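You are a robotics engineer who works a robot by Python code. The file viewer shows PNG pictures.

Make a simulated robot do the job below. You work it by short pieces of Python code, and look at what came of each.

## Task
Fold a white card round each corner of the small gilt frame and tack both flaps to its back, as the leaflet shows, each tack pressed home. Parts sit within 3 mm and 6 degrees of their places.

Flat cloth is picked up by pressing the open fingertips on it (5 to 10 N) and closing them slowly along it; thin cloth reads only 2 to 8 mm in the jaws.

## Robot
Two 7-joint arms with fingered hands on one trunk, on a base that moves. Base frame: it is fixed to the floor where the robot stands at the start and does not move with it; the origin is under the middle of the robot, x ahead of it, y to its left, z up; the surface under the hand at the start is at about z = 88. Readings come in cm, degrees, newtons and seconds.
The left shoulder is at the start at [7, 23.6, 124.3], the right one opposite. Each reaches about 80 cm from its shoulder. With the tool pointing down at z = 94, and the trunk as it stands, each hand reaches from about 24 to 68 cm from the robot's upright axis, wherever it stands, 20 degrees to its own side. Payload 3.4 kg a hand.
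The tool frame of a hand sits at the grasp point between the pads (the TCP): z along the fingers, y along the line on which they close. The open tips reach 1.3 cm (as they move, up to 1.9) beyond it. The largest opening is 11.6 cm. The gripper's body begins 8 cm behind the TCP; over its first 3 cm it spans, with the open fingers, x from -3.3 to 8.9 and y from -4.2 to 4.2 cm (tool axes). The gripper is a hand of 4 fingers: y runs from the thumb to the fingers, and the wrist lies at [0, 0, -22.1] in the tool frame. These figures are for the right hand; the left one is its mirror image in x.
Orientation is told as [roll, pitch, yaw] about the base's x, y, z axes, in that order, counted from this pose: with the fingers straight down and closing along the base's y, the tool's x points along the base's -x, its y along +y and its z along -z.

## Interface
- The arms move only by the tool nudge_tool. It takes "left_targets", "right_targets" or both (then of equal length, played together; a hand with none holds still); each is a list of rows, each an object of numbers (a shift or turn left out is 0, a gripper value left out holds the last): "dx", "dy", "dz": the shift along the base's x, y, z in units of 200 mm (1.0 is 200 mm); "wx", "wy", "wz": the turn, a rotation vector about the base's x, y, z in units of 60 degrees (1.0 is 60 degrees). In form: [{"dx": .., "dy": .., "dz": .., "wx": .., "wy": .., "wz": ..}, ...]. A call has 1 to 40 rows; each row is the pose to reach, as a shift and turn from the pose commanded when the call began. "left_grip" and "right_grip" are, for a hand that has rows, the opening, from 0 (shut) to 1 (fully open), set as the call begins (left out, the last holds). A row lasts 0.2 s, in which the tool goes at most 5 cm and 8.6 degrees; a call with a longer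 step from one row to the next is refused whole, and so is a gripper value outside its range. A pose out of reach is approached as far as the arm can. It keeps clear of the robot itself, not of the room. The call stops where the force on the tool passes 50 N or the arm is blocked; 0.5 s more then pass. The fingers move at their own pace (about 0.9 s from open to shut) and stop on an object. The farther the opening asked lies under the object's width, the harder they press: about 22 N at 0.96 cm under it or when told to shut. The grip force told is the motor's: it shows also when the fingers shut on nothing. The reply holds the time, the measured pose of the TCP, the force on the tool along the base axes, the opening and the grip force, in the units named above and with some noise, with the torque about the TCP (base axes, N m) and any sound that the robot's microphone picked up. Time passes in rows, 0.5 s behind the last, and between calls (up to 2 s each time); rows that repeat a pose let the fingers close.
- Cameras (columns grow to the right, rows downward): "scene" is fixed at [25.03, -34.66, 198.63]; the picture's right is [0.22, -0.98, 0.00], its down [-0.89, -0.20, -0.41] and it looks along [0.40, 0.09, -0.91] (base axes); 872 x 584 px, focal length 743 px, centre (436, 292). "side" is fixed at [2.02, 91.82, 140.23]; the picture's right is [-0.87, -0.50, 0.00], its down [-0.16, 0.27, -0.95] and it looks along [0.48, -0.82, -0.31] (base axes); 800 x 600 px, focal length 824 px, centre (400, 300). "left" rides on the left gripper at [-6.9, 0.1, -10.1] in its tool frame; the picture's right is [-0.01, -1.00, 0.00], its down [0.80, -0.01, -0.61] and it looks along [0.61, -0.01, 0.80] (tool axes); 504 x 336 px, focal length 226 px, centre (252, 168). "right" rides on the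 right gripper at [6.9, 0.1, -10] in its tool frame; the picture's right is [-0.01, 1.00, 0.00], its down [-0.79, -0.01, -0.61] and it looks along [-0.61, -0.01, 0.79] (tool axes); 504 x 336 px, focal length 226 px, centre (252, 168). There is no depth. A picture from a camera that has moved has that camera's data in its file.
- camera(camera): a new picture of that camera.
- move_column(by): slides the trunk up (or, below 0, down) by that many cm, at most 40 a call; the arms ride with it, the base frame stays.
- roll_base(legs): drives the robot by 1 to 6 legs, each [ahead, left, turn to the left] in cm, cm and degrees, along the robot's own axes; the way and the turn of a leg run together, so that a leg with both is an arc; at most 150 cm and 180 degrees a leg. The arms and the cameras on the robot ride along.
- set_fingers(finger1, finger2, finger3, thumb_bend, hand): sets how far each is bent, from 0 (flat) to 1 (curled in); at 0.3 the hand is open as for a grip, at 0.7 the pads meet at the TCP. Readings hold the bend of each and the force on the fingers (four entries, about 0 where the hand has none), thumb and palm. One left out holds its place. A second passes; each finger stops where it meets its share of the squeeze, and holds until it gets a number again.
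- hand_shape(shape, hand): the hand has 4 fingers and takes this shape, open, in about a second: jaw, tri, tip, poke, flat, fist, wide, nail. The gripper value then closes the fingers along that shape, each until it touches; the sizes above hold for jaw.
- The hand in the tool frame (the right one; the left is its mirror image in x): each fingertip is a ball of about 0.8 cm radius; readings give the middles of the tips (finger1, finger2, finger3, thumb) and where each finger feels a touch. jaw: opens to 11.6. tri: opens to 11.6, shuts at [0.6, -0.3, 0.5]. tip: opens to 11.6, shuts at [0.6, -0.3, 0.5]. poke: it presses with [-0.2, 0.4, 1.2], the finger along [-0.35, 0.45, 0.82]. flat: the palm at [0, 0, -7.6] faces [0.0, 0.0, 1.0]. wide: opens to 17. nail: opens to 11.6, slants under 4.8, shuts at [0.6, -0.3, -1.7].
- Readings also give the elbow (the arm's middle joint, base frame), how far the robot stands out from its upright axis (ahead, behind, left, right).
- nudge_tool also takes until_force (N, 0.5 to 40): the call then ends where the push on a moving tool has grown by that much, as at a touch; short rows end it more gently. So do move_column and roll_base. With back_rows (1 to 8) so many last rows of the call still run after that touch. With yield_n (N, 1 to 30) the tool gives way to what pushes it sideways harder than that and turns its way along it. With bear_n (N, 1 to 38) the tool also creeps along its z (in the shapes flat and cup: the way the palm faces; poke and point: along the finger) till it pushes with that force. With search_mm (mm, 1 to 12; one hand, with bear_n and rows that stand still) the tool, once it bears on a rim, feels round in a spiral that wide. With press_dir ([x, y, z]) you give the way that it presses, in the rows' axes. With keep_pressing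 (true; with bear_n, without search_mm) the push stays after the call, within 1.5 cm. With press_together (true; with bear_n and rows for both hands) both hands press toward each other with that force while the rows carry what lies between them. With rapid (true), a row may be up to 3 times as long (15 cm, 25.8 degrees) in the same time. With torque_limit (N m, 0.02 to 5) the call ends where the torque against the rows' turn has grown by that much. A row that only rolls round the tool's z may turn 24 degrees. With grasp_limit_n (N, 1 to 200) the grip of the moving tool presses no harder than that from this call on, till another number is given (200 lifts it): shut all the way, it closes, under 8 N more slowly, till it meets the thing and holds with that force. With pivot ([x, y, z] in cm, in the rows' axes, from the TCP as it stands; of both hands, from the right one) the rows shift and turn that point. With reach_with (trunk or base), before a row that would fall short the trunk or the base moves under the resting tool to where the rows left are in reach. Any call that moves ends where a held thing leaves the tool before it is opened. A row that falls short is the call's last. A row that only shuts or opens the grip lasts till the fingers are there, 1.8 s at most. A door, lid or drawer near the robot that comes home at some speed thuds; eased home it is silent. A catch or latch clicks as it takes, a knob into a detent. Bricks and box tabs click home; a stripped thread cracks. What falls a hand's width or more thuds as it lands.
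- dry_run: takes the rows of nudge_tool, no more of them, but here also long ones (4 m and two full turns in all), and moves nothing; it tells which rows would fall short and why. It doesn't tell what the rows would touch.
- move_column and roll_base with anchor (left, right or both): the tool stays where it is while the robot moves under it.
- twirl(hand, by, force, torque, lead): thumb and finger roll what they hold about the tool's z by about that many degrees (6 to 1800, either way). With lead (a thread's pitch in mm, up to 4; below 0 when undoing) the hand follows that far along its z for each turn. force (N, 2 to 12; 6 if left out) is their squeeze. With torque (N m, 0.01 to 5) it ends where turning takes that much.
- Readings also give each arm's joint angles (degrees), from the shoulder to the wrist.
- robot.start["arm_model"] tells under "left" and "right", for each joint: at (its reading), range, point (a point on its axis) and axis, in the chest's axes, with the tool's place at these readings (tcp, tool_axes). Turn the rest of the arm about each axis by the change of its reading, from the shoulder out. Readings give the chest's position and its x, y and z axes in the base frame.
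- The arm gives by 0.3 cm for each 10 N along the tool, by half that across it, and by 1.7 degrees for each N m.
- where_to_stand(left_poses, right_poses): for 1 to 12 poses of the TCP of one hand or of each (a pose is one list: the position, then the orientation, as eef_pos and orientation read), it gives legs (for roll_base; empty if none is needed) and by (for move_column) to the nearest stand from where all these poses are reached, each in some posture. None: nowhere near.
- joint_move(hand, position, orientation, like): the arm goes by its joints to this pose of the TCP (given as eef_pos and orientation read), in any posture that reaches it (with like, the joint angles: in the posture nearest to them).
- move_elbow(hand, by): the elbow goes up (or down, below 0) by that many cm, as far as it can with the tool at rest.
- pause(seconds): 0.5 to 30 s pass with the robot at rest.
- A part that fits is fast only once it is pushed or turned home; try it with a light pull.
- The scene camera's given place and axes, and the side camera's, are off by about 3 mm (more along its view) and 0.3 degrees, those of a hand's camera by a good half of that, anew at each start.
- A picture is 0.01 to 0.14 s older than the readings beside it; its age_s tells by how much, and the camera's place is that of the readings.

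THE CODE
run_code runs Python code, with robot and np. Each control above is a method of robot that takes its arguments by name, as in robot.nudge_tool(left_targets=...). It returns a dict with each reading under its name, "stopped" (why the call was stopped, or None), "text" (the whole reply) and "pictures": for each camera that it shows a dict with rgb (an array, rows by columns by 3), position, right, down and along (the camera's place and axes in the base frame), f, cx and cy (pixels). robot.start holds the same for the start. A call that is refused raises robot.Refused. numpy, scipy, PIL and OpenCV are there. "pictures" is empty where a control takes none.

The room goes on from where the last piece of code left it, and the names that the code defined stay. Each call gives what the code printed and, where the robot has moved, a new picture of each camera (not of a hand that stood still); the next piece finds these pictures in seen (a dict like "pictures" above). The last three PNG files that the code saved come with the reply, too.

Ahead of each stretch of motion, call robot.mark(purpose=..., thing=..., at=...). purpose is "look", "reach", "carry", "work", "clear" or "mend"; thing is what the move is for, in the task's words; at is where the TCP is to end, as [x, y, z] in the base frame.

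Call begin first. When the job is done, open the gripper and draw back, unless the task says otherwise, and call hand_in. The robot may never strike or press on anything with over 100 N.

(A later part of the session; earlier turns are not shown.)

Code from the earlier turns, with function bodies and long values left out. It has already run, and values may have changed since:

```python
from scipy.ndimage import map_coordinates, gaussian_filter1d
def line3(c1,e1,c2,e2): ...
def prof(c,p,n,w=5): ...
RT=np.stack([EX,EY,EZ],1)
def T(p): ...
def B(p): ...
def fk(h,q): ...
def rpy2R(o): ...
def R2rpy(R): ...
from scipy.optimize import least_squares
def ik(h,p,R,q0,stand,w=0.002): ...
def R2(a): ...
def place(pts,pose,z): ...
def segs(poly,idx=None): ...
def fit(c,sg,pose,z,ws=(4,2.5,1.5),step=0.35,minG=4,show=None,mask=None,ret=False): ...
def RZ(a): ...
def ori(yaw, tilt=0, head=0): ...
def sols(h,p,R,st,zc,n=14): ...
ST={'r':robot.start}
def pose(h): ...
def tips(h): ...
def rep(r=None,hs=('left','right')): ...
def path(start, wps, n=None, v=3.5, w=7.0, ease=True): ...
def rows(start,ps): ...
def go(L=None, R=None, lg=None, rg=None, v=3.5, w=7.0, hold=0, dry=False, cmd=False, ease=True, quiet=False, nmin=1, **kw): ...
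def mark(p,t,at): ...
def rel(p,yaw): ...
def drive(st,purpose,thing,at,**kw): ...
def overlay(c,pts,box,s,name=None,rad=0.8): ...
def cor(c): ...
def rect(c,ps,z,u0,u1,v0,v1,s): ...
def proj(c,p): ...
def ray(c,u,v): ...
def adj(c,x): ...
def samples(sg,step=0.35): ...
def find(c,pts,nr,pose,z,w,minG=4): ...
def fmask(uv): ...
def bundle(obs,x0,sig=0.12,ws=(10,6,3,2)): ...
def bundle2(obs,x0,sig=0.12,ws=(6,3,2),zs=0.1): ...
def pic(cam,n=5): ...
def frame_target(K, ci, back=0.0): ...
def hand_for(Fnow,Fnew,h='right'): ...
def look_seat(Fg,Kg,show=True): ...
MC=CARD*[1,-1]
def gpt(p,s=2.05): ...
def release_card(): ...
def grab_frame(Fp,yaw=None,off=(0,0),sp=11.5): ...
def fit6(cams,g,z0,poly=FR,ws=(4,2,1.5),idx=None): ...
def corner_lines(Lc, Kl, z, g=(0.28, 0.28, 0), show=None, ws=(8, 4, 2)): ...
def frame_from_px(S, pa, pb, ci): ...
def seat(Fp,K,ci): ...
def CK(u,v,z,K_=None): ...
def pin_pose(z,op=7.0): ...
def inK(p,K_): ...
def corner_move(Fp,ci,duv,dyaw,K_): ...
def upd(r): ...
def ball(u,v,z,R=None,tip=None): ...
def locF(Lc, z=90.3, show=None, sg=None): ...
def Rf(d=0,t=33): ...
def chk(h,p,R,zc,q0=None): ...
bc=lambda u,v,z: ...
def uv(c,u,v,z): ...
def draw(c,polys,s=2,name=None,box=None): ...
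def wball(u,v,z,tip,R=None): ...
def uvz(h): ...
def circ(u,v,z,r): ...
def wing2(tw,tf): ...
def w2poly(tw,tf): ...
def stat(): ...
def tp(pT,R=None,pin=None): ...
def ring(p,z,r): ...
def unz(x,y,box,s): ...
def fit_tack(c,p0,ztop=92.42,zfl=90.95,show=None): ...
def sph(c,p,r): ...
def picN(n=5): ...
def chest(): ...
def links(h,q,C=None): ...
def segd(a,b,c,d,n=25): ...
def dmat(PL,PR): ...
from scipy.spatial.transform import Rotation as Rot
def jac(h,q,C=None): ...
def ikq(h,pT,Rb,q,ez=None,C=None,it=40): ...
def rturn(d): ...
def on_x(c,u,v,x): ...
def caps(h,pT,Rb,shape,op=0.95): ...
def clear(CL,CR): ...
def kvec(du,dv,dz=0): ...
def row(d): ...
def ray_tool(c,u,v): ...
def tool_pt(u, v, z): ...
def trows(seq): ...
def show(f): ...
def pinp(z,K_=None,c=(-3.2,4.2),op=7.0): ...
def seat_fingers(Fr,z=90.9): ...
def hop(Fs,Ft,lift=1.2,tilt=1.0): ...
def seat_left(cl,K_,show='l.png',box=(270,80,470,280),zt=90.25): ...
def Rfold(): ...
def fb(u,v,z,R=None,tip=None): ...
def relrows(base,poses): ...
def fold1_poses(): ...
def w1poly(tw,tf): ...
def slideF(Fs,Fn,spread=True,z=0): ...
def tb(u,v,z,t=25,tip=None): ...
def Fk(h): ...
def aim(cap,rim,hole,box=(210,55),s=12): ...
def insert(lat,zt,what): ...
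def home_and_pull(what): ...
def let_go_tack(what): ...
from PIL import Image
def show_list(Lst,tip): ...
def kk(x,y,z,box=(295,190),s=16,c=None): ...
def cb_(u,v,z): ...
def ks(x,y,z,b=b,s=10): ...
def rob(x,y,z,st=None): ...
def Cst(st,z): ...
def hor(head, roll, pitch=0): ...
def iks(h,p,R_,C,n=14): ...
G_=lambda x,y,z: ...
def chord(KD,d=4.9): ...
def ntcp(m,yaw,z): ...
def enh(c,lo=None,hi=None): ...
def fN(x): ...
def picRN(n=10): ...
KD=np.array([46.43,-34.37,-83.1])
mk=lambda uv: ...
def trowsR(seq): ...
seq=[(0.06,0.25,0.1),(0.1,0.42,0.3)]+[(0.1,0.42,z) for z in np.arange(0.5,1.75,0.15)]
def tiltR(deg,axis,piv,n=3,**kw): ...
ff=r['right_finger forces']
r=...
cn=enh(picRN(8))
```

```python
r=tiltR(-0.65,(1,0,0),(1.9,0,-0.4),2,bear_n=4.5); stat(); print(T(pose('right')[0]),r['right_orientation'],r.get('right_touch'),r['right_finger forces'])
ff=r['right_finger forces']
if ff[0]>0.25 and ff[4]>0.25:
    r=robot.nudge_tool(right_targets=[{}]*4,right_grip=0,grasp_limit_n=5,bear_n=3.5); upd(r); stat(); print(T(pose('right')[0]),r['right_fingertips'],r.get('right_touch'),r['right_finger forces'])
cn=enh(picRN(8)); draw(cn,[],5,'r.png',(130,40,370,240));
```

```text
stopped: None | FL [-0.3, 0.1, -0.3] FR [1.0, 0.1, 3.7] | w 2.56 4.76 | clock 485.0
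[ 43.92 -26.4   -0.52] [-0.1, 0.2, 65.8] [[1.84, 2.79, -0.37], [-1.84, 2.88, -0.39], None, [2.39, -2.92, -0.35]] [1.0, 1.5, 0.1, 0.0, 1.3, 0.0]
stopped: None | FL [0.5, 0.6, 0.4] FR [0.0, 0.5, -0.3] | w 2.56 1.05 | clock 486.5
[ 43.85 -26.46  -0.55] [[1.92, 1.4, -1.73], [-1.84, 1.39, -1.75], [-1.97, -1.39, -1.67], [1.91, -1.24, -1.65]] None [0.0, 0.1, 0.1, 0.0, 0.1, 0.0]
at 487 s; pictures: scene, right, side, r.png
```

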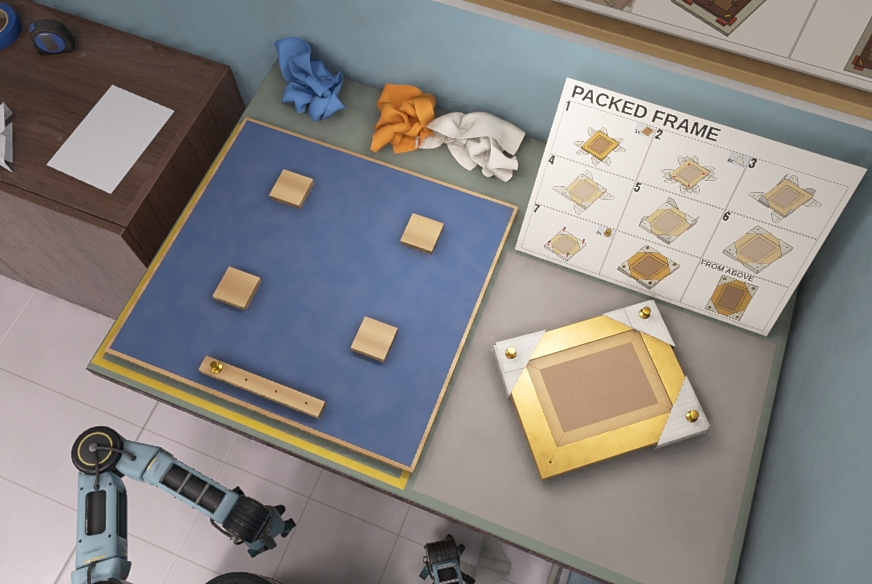

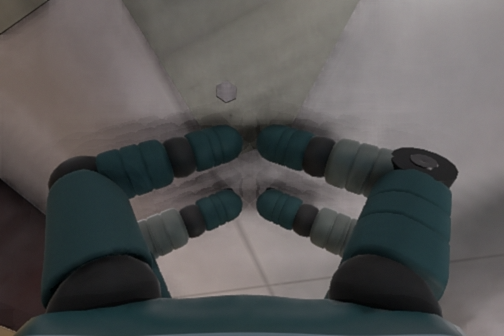

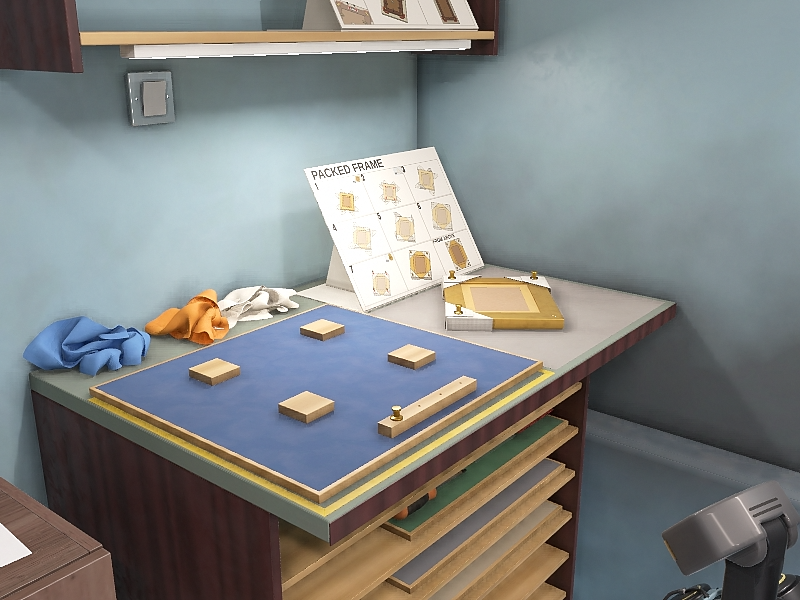

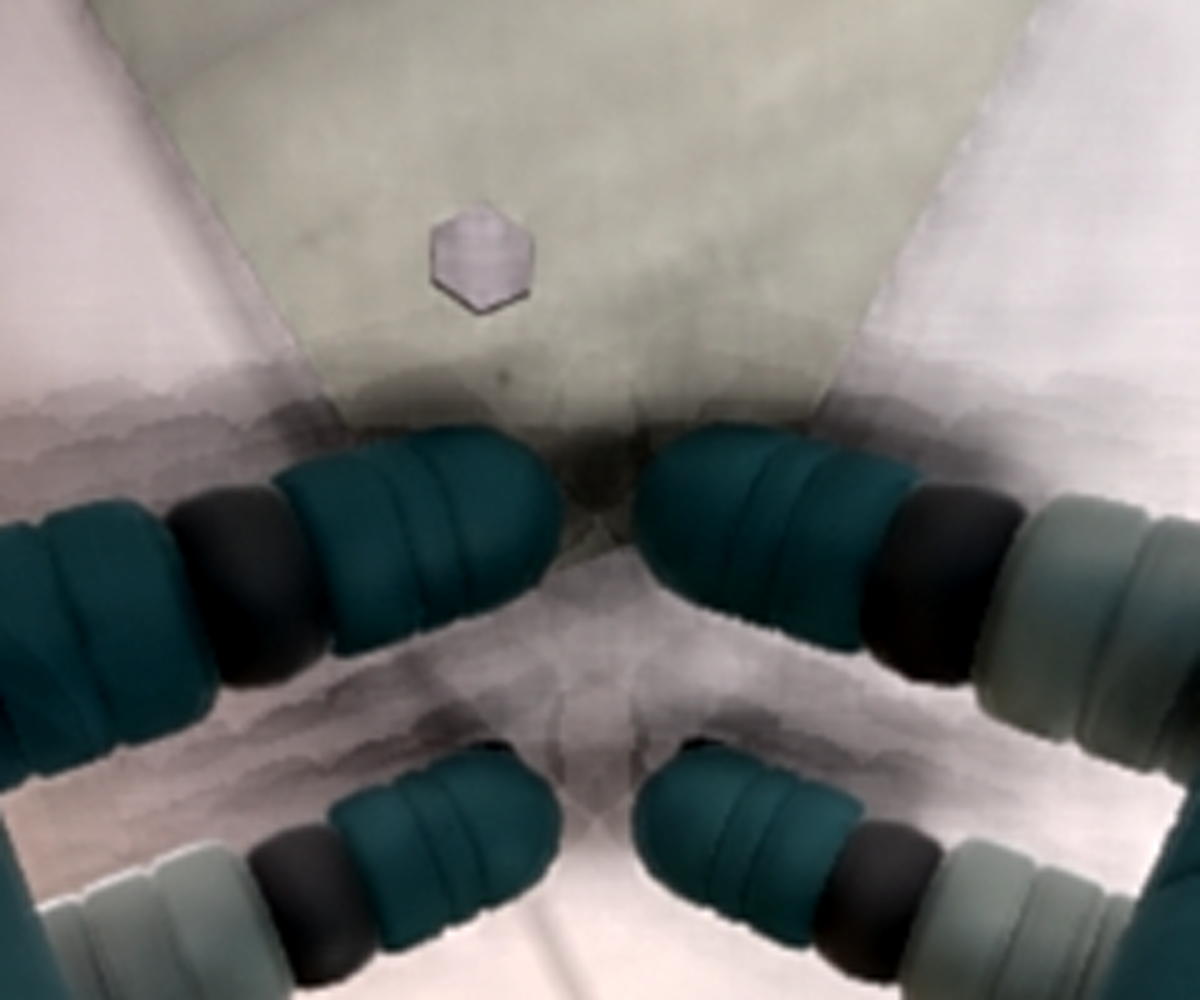

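```python
mark('mend','fourth white card',T(pose('right')[0]))
r=robot.nudge_tool(right_targets=trowsR([(0,0,-0.45),(0,0,-0.55),(0,0,-0.55)]),right_grip=4.05/11.6); upd(r); stat(); print(T(pose('right')[0]),r['right_orientation'],r['right_fingertips'])
cn=enh(picRN(16))
for z in (0.0,0.15): print(z,fit(cn,segs(MC),KD,z,ws=(8,4,2),mask=lambda uv:(uv[:,1]<118)|((uv[:,0]>212)&(uv[:,0]<286)),step=0.2,minG=3))
tt=tips('right'); p_,R_=pose('right'); ex=T(R_[:,0])
draw(cn,[([np.r_[(t+s*ex)[:2],0.1] for s in (-0.55,0.55)],(255,0,0)) for t in tt],5,'r.png',(130,40,370,240));
```

```text
stopped: None | FL [0.0, -0.9, 0.0] FR [-0.1, 0.2, -0.4] | w 2.56 3.99 | clock 487.5
[ 43.86 -26.46  -0.1 ] [-0.1, 0.1, 65.8] [[1.89, 2.53, -1.54], [-1.91, 2.62, -1.47], [-1.87, -2.57, -1.51], [1.92, -2.6, -1.59]]
0.0 (array([ 46.32, -34.25, -83.61]), 70, 237, 0.74)
0.15 (array([ 46.3 , -34.28, -82.66]), 67, 237, 0.29)
at 488 s; pictures: scene, right, side, r.png
```

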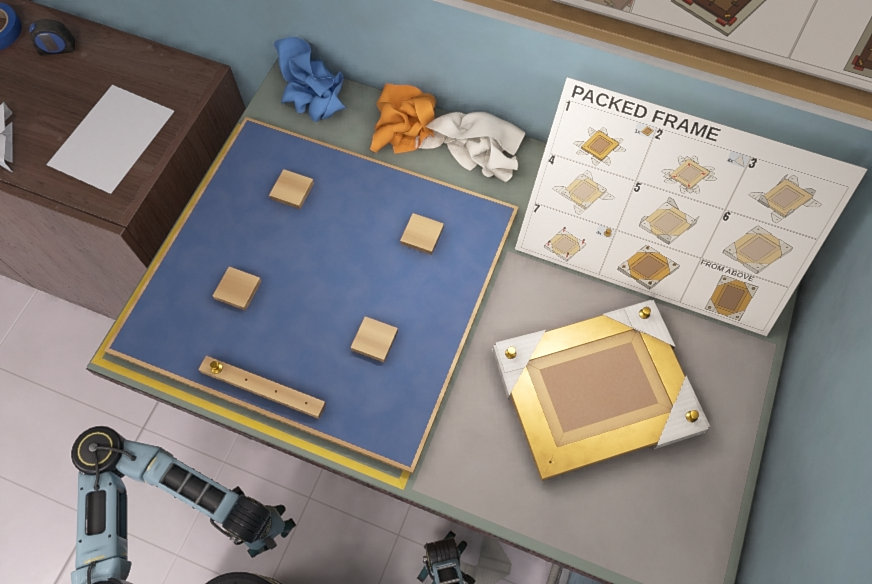

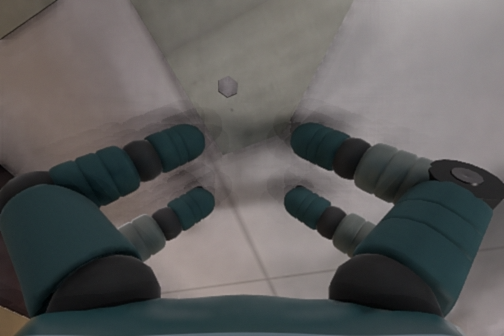

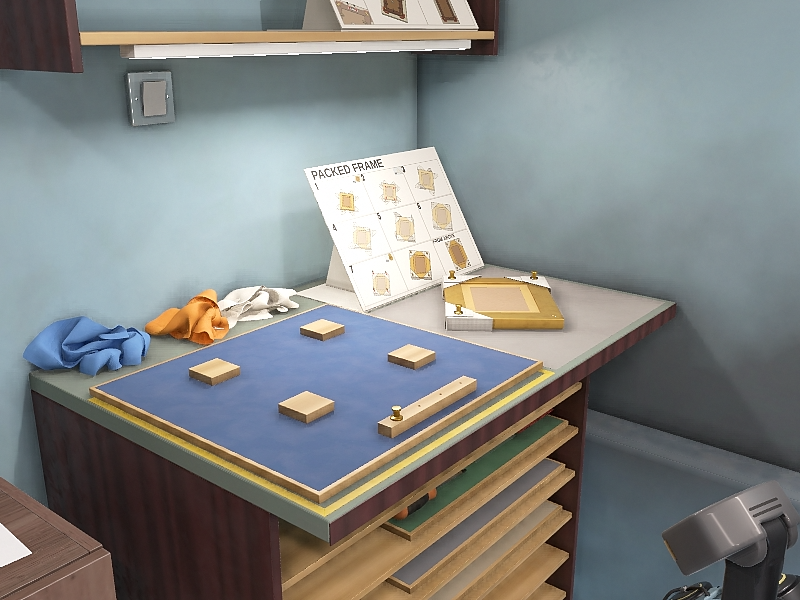

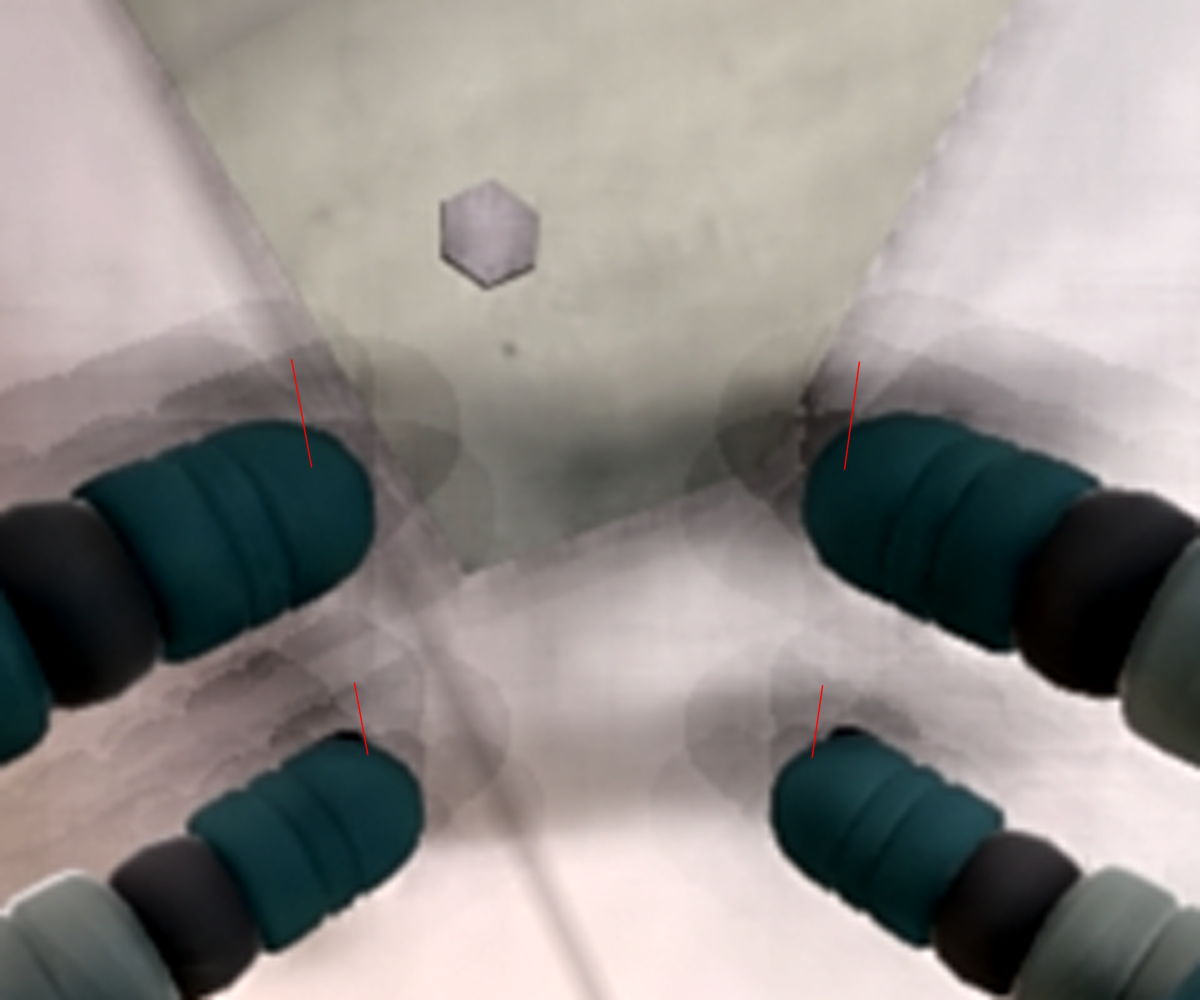

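```python
r=robot.nudge_tool(right_targets=trowsR([(0.03,0,0.25)]+[(0.03,0,0.45)]*4),bear_n=8); upd(r); stat(); print(T(pose('right')[0]),r['right_orientation'],r['right_fingertips'],r.get('right_touch'),r['right_finger forces'])
ff=r['right_finger forces']
if ff[0]>0.6 and ff[4]>0.6:
    r=robot.nudge_tool(right_targets=trowsR([(0,0,0.08),(0,0,0.12),(0,0,0.12),(0,0,0.12),(0,0,0.12)]),right_grip=0,grasp_limit_n=5); upd(r); stat(); print(T(pose('right')[0]),r['right_fingertips'],r.get('right_touch'),r['right_finger forces'])
cn=enh(picRN(4)); draw(cn,[],5,'r.png',(130,40,370,240));
```

```text
stopped: None | FL [-0.3, -0.6, 0.9] FR [-1.5, -0.3, 7.9] | w 2.56 3.95 | clock 489.1
[ 43.93 -26.41  -0.67] [-0.1, 0.2, 65.8] [[1.93, 2.64, -1.6], [-1.86, 2.66, -1.58], [-1.9, -2.55, -1.61], [1.92, -2.6, -1.59]] [[1.8, 2.48, -0.69], [-1.89, 2.52, -0.69], [-1.86, -2.57, -0.53], [2.22, -2.54, -0.56]] [2.3, 2.6, 1.5, 0.0, 2.0, 0.1]
stopped: None | FL [-0.2, 0.0, 0.4] FR [5.4, -1.6, 8.4] | w 2.56 1.34 | clock 490.8
[ 44.13 -26.6   -0.69] [[1.93, 2.64, -1.6], [-1.85, 0.88, -1.69], [-1.84, -0.89, -1.6], [1.91, -1.55, -1.63]] [[2.11, 2.39, -0.78], None, None, [2.18, -1.34, -0.71]] [11.0, 0.0, 0.0, 0.1, 12.2, 0.0]
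at 491 s; pictures: scene, right, side, r.png
```

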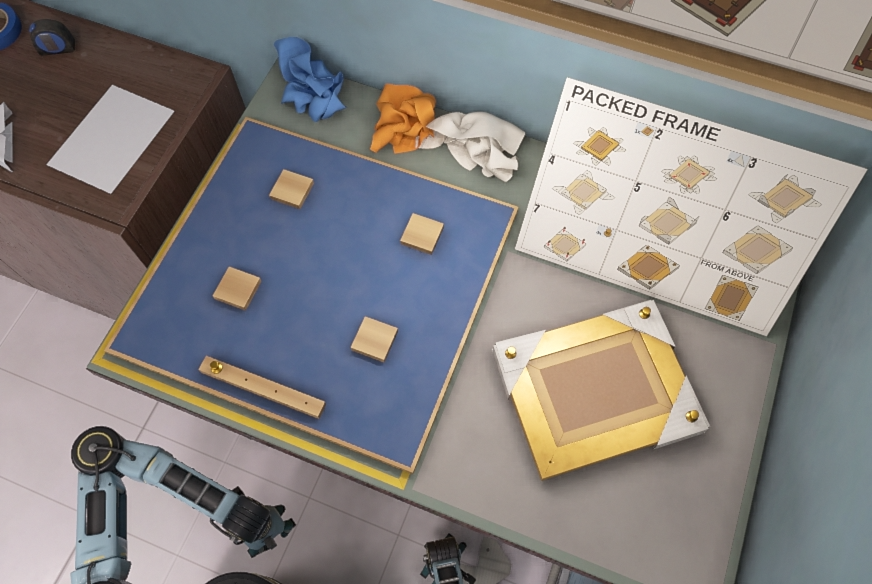

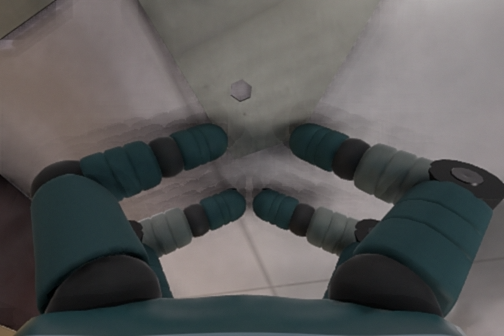

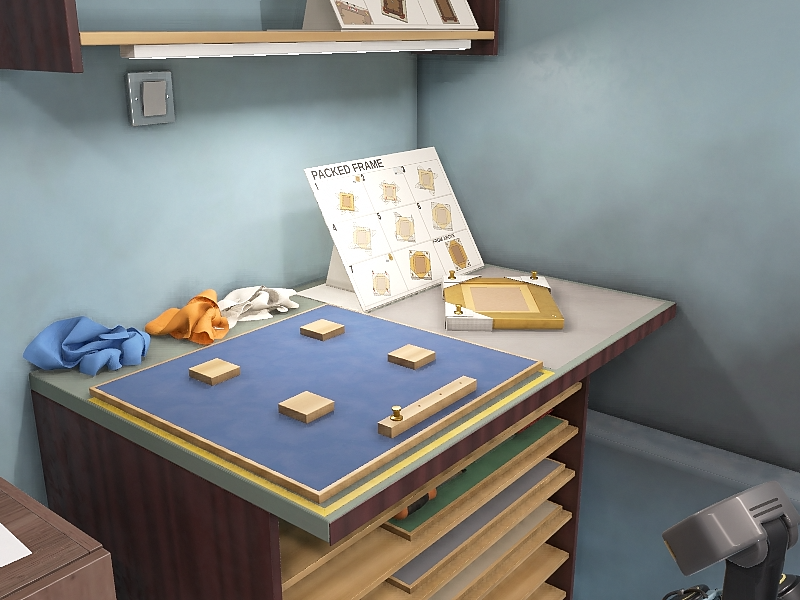

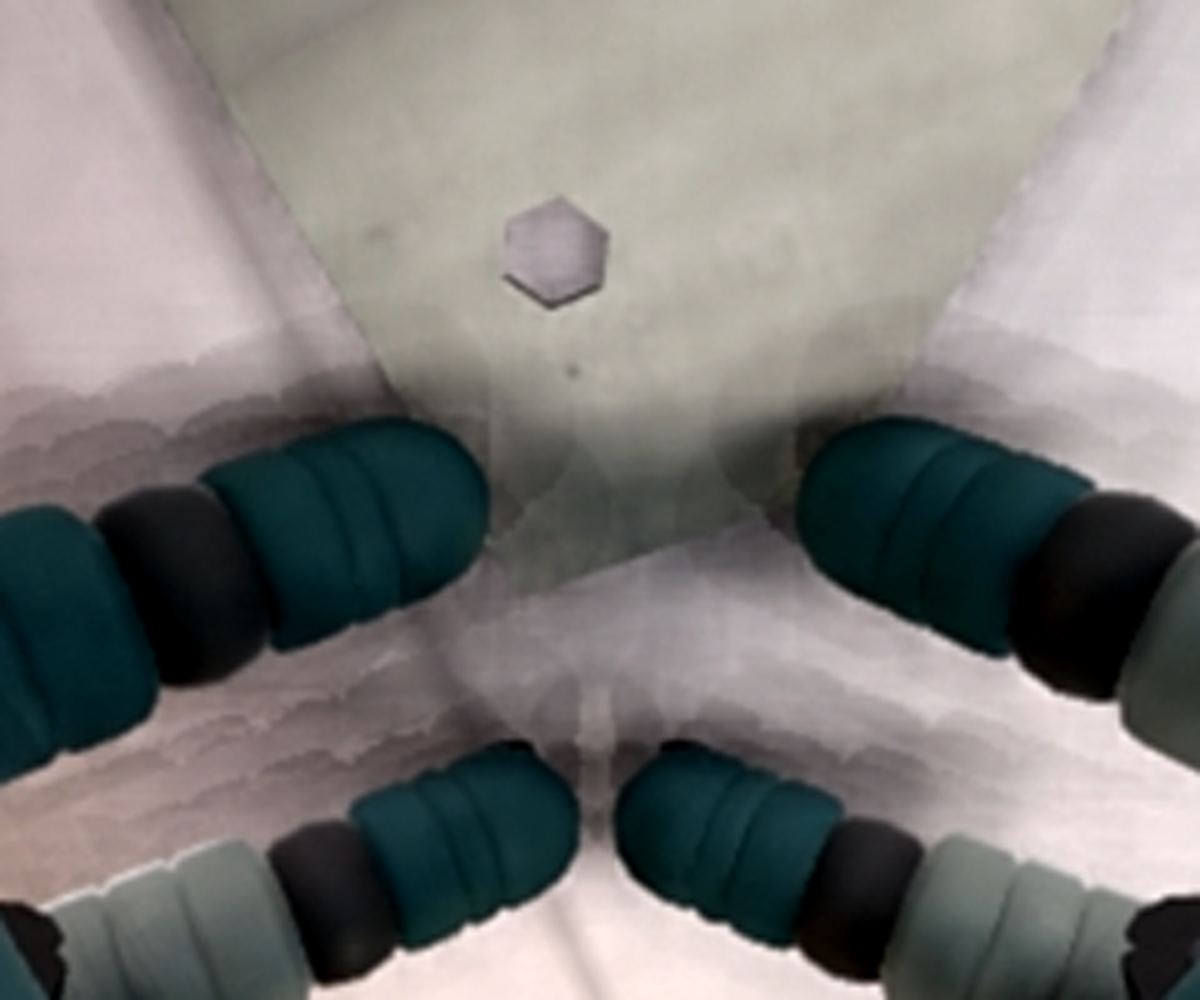

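```python
mark('mend','fourth white card',T(pose('right')[0])+[0,0,3])
r=robot.nudge_tool(right_targets=trowsR([(0,0,-0.25),(0,0,-0.6),(0,0,-1.2),(0,0,-2.0),(0,0,-2.8)])); upd(r); stat(); print(T(pose('right')[0]),r['right_fingertips'],r.get('right_touch'),r['right_finger forces'])
cn=enh(picRN(4)); draw(cn,[],2,'r.png');
cl=enh(pic('left',8)); draw(cl,[],6,'l.png',(300,140,420,240));
```

```text
stopped: None | FL [0.2, 0.3, -0.6] FR [-0.1, 0.5, -0.1] | w 2.56 0.75 | clock 492.4
[ 43.96 -26.51   1.77] [[1.97, 2.97, -1.28], [-1.85, 0.61, -1.73], [-1.88, -0.47, -1.64], [1.98, -1.03, -1.72]] [[2.15, 3.0, -0.38], None, None, [1.96, -0.63, -0.9]] [10.9, 0.0, 0.0, 0.1, 15.0, 0.0]
at 492 s; pictures: scene, right, side, r.png, l.png
```

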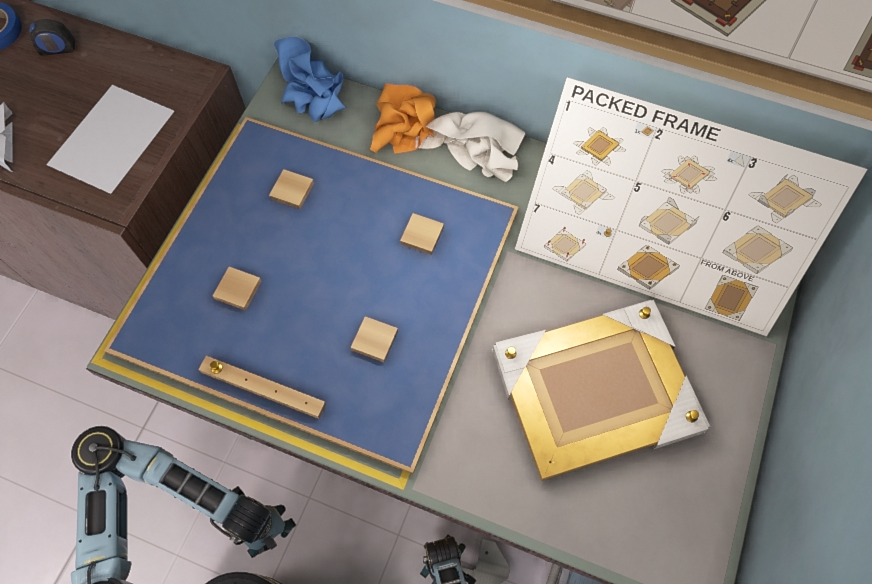

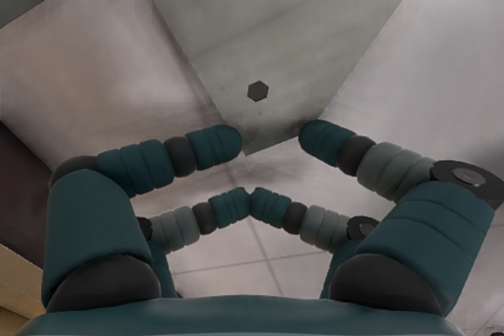

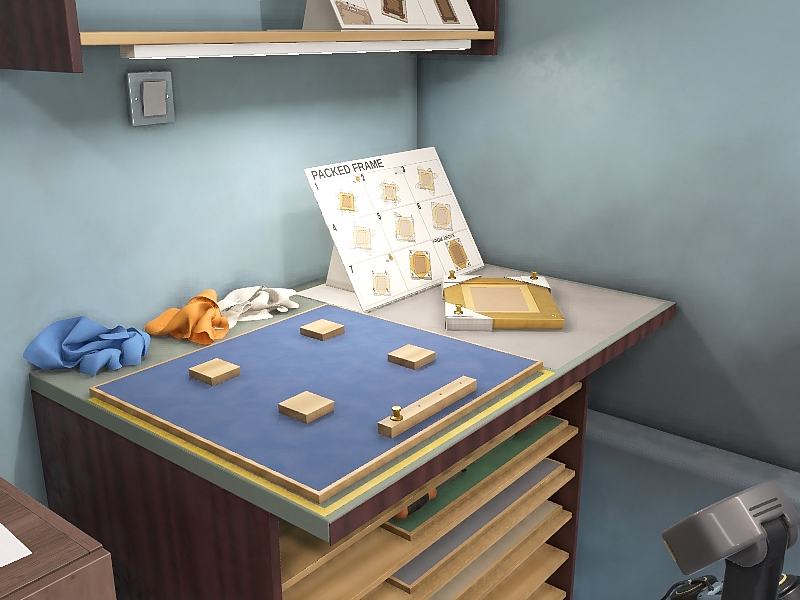

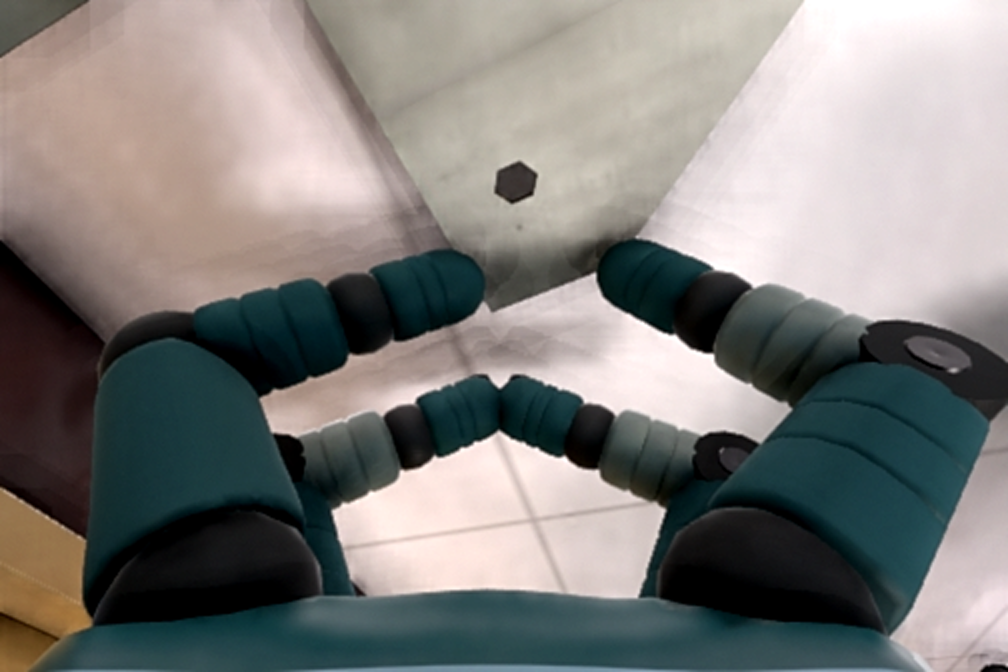

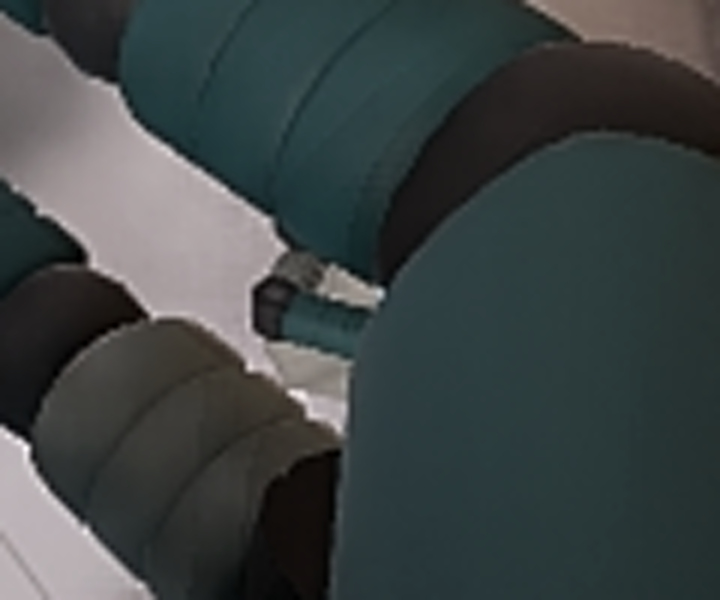

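```python
c1=cn; c2=enh(picRN(12))
def crop(c,b=(190,60,330,175),s=5): return draw(c,[],s,None,b)
Image.fromarray(np.hstack([crop(c1),crop(c2)])).save('r.png')
draw(c2,[],3,'r2.png',(0,0,504,180));
cs=pic('scene',8); draw(enh(cs,20,200),[],9,'s.png',(410,510,540,584));
```

```text
at 492 s; pictures: r.png, r2.png, s.png
```

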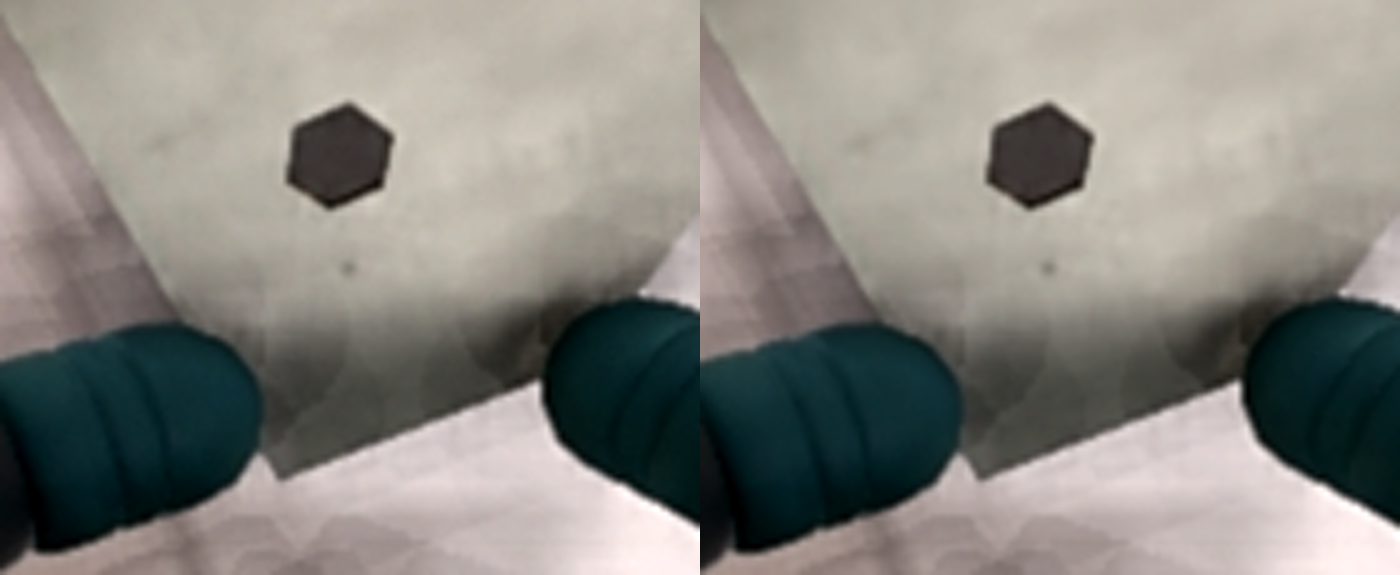

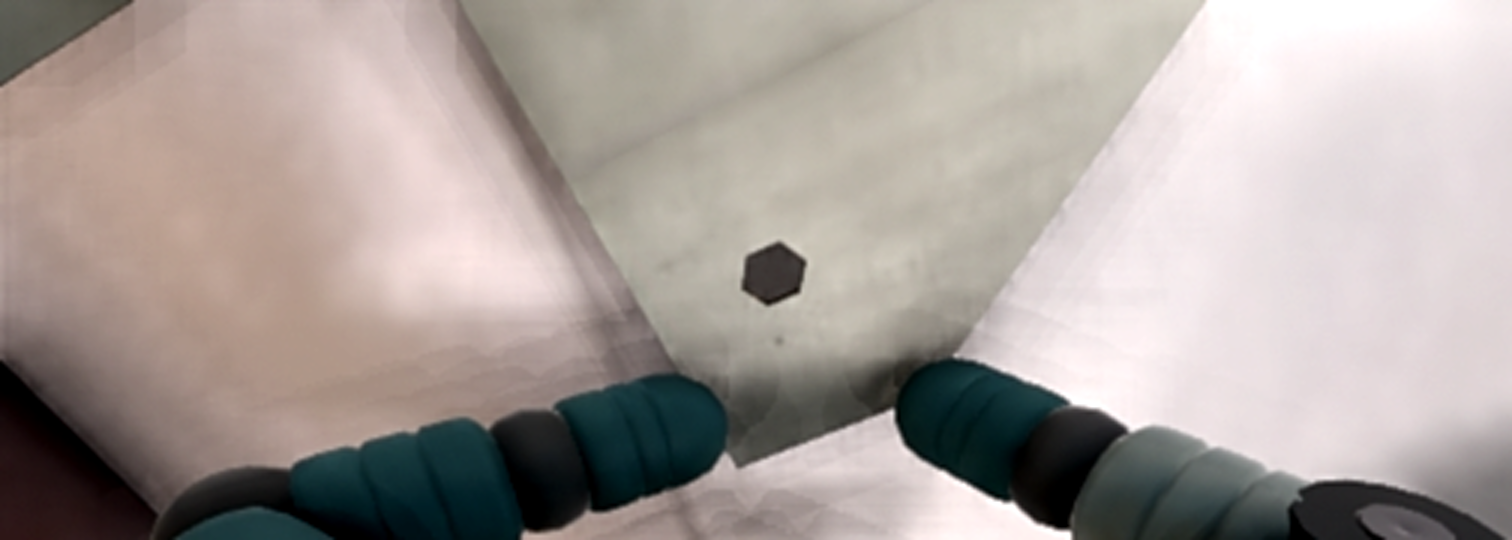

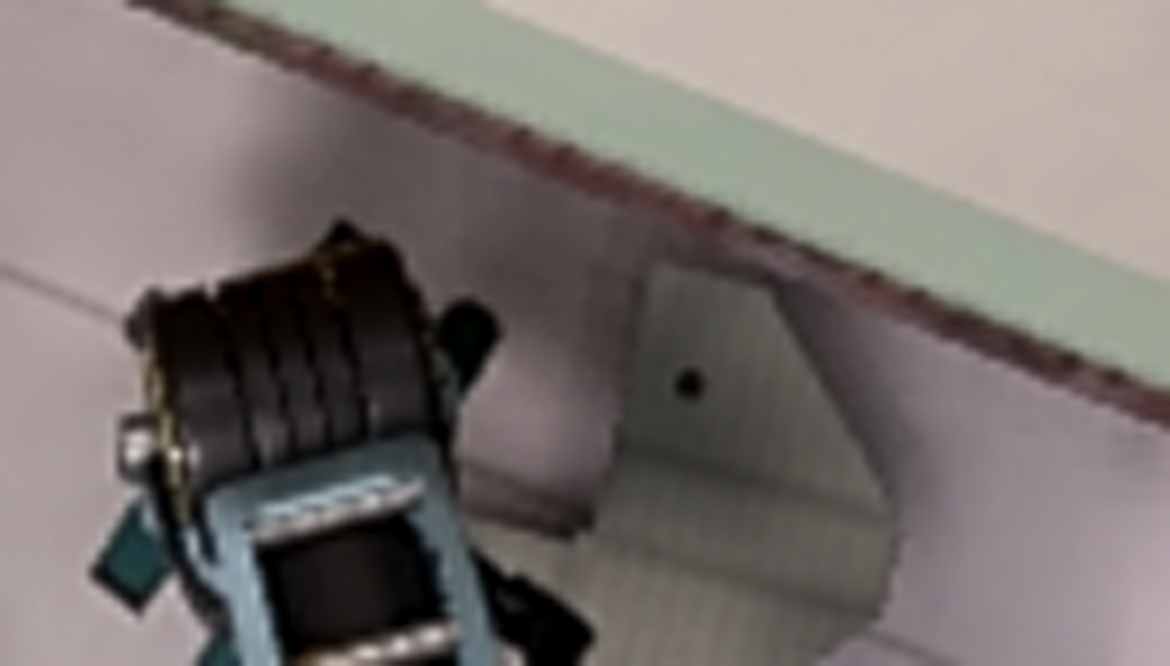

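```python
def fit6(c,x0,sg,ws=(6,4,2),mask=None,step=0.25,minG=3,pri=None,extra=()):
    # rigid 6-dof pose (T frame: x,y,z,rotvec deg) of mirrored/plain outline segments from one or more cameras
    cams=[(c,mask)]+list(extra); x=np.array(x0,float)
    pts=[];nr=[]
    for a,b in sg:
        a=np.array(a,float);b=np.array(b,float);L=np.linalg.norm(b-a)
        if L<1: continue
        t=(b-a)/L
        for s in np.arange(0.35,L-0.3,step): pts.append(np.r_[a+t*s,0]);nr.append(np.r_[t,0])
    pts=np.array(pts);nr=np.array(nr)
    pl=lambda P,x:(P@Rot.from_rotvec(x[3:],degrees=True).as_matrix().T+x[:3])@RT.T
    for w in ws:
        data=[]
        for c_,m_ in cams:
            im=c_['rgb'].astype(float)
            uv=proj(c_,pl(pts,x));t=proj(c_,pl(pts+0.1*nr,x))-uv;t/=np.linalg.norm(t,axis=1)[:,None];n=np.c_[-t[:,1],t[:,0]]
            ss=np.arange(-w-1,w+1.01,.1);xy=uv[:,None]+ss[None,:,None]*n[:,None]
            pr=np.stack([map_coordinates(im[...,ch],[xy[...,1]-.5,xy[...,0]-.5],order=1,mode='nearest') for ch in range(3)],-1)
            g=np.linalg.norm(gaussian_filter1d(pr,6,axis=1,order=1,mode='nearest'),axis=2)[:,10:-10]*10
            k=g.argmax(1);ok=(g.max(1)>minG)&(k>0)&(k<g.shape[1]-1)&(uv[:,0]>2)&(uv[:,1]>2)&(uv[:,0]<im.shape[1]-2)&(uv[:,1]<im.shape[0]-2)
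            if m_ is not None: ok&=m_(uv)
            data.append((c_,uv+ss[10:-10][k][:,None]*n,n,ok))
        f=lambda p:np.concatenate([(((proj(c_,pl(pts,p))-e)*n).sum(1))[ok] for c_,e,n,ok in data]+[(p-np.array(x0))/np.array([5,5,5,60,60,60.])])
        s=least_squares(f,x,loss='cauchy',f_scale=0.5);x=s.x
    return x,[int(d[3].sum()) for d in data],round(float(np.median(np.abs(s.fun))),2)
def pts6(x,P): return np.c_[np.array(P,float),np.zeros(len(P))]@Rot.from_rotvec(x[3:],degrees=True).as_matrix().T+x[:3]
cor_=[((-7.5,-0.38),(737,467)),((-4.33,-2.18),(773,273))]
lines=[((-7.5,-0.38),(0.1,-0.38),(457,0)),((-7.5,-3.62),(-2.48,-8.67),(1206,0)),((-7.5,-3.62),(-2.48,-8.67),(958,348)),((-7.5,-0.38),(-7.5,-3.62),(893,410)),((0.39,0),(0.39,7.32),(0,84)),((0.39,0),(0.39,7.32),(135,0))]
def res(x):
    o=[]
    for P,uv in cor_: o+=list(proj(c2,B(pts6(x,[P])[0]))-np.array(uv)/3)
    for a,b,uv in lines:
        A_,B_=[proj(c2,B(p)) for p in pts6(x,[a,b])]; t=(B_-A_)/np.linalg.norm(B_-A_); o.append((np.array(uv)/3-A_)@[-t[1],t[0]])
    return o
s=least_squares(res,[45.6,-34.4,2.3,0,0,-83]); X6=s.x; print(X6.round(2),np.round(s.fun,1))
X6,n_,e_=fit6(c2,X6,segs(MC),ws=(3,2),mask=lambda uv:(uv[:,1]<115)|((uv[:,0]>246)&(uv[:,0]<296))); print(X6.round(2),n_,e_)
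print(pts6(X6,MC).round(1))
p_,R_=pose('right'); CT=(np.array([B(p) for p in pts6(X6,MC)])-p_)@R_; print(CT.round(1))
for y_ in (50,60,74):
    W_=np.array([T(ori(y_)@c) for c in CT]); print(y_,W_.min(0).round(1),W_.max(0).round(1))
```

```text
[ 44.71 -34.01   4.25  -3.98 -16.75 -83.7 ] [-0.5  2.   0.5 -2.   0.4 -0.8  0.6  0.8 -0.5  0.9]
[ 44.85 -34.15   3.85  -4.19 -11.86 -82.99] [49] 0.09
[[ 36.3 -35.4   3.2]
 [ 36.  -32.8   2.7]
 [ 40.5 -27.3   2.2]
 [ 43.7 -26.9   2.4]
 [ 44.5 -34.3   3.8]
 [ 44.8 -34.5   3.9]
 [ 52.1 -33.6   4.5]
 [ 52.5 -36.8   5.1]
 [ 48.  -42.3   5.6]
 [ 45.6 -42.6   5.4]]
[[ 10.6   5.   -1.5]
 [  8.2   6.   -1. ]
 [  1.7   3.2  -0.4]
 [  0.4   0.2  -0.7]
 [  7.4  -2.6  -2.1]
 [  7.5  -2.9  -2.1]
 [  4.7  -9.8  -2.7]
 [  7.6 -11.   -3.3]
 [ 14.2  -8.2  -3.8]
 [ 15.1  -5.9  -3.7]]
50 [-10.7 -16.1   0.4] [4.5 0.8 3.8]
60 [ -9.7 -16.4   0.4] [6.1 0.1 3.8]
74 [ -8.  -16.2   0.4] [ 8.4 -0.4  3.8]
at 492 s; pictures: none, as the robot has not moved
```

```python
RW=[(np.array([43.3,-25,9.]),ori(72)),(np.array([40,-20.5,22.]),ori(66)),(np.array([35.5,-16,32.]),ori(60)),(np.array([32.7,-14,35.]),ori(58))]
t_=go(R=RW,v=2.5,dry=True); print(t_)
if t_.startswith('every'):
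    mark('mend','fourth white card',RW[-1][0])
    go(R=RW,v=2.5,quiet=True); stat()
r=ST['r']; print(T(pose('right')[0]),r['right_fingertips'],r.get('right_touch'),r['right_finger forces'],T(np.array(r['right_elbow'])),r['right_joint angles'])
c3=enh(picRN(6)); Image.fromarray(np.hstack([crop(c2),crop(c3)])).save('r.png')
```

```text
every row is in reach
right fingertips at the last pose, as now bent (base frame): [[26.6, -18.2, 36.3], [30.9, -16.9, 36.7], [31.7, -17.6, 36.7], [29.6, -20.8, 36.7]]
stopped: None | FL [0.2, 0.3, 0.1] FR [-0.8, 0.5, -0.2] | w 2.56 0.75 | clock 496.5
[ 32.61 -13.9   35.05] [[1.97, 2.97, -1.28], [-1.85, 0.61, -1.73], [-1.88, -0.47, -1.64], [1.98, -1.03, -1.72]] [[2.18, 2.99, -0.53], None, None, [1.96, -0.74, -0.9]] [10.8, 0.1, 0.0, 0.0, 12.4, 0.1] [ 24.46 -42.68  51.36] [67.9, 45.4, -71.7, 135.0, -99.9, 102.2, 112.0]
at 497 s; pictures: scene, right, side, r.png
```

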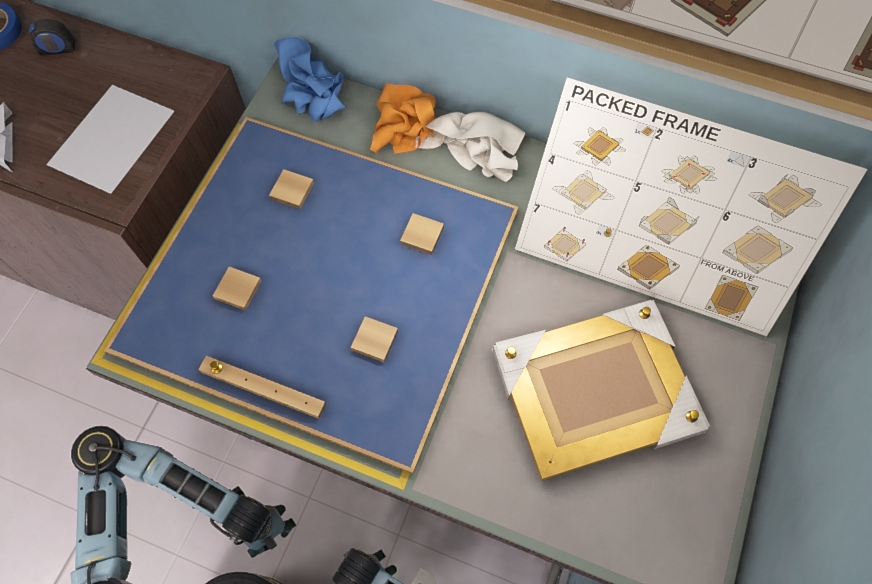

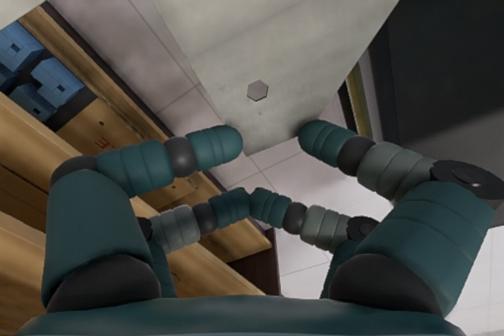

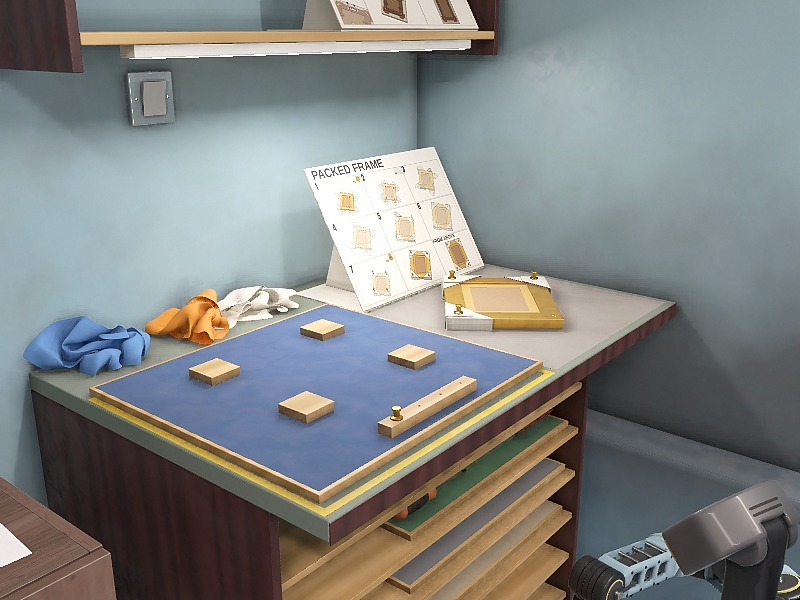

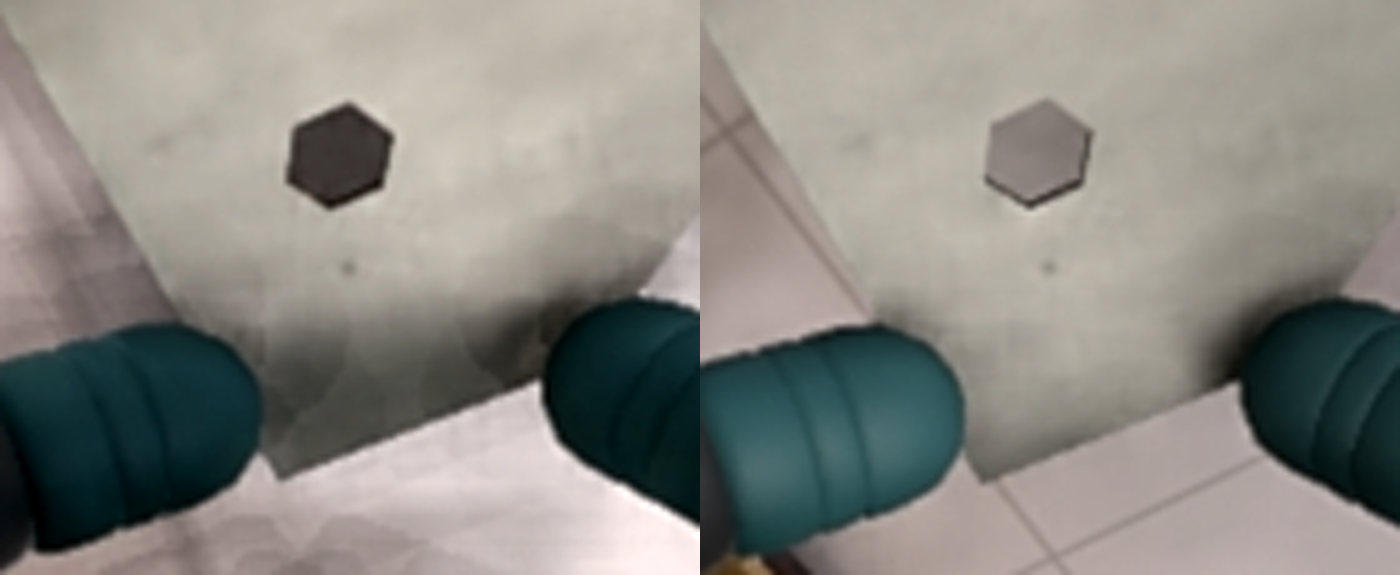

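```python
mark('mend','fourth white card',[32.6,-14,101])
r=robot.move_column(by=40); upd(r); stat(); print(r['chest position'],r['right_finger forces'])
if r['stopped'] is None:
    r=robot.move_column(by=124-r['chest position'][2]); upd(r); stat(); print(r['chest position'],T(pose('right')[0]),r['right_fingertips'],r['right_finger forces'])
c3=picRN(8); draw(c3,[],2,'r.png');
cd=pic('side',8); draw(cd,[],5,'d.png',(540,240,760,400));
```

```text
stopped: None | FL [0.8, 0.4, -0.1] FR [-0.8, 0.1, -0.6] | w 2.56 0.75 | clock 502.7
[2.44, 0.59, 98.07] [10.9, 0.0, 0.0, 0.1, 12.6, 0.0]
stopped: None | FL [0.5, 0.3, 0.0] FR [-0.1, -0.6, -0.2] | w 2.56 0.75 | clock 506.7
[2.41, 0.52, 123.99] [ 32.74 -13.87 100.84] [[1.97, 2.97, -1.28], [-1.85, 0.61, -1.73], [-1.88, -0.47, -1.64], [1.98, -1.03, -1.72]] [11.0, 0.1, 0.1, 0.1, 12.6, 0.0]
at 507 s; pictures: scene, right, left, side, r.png, d.png
```

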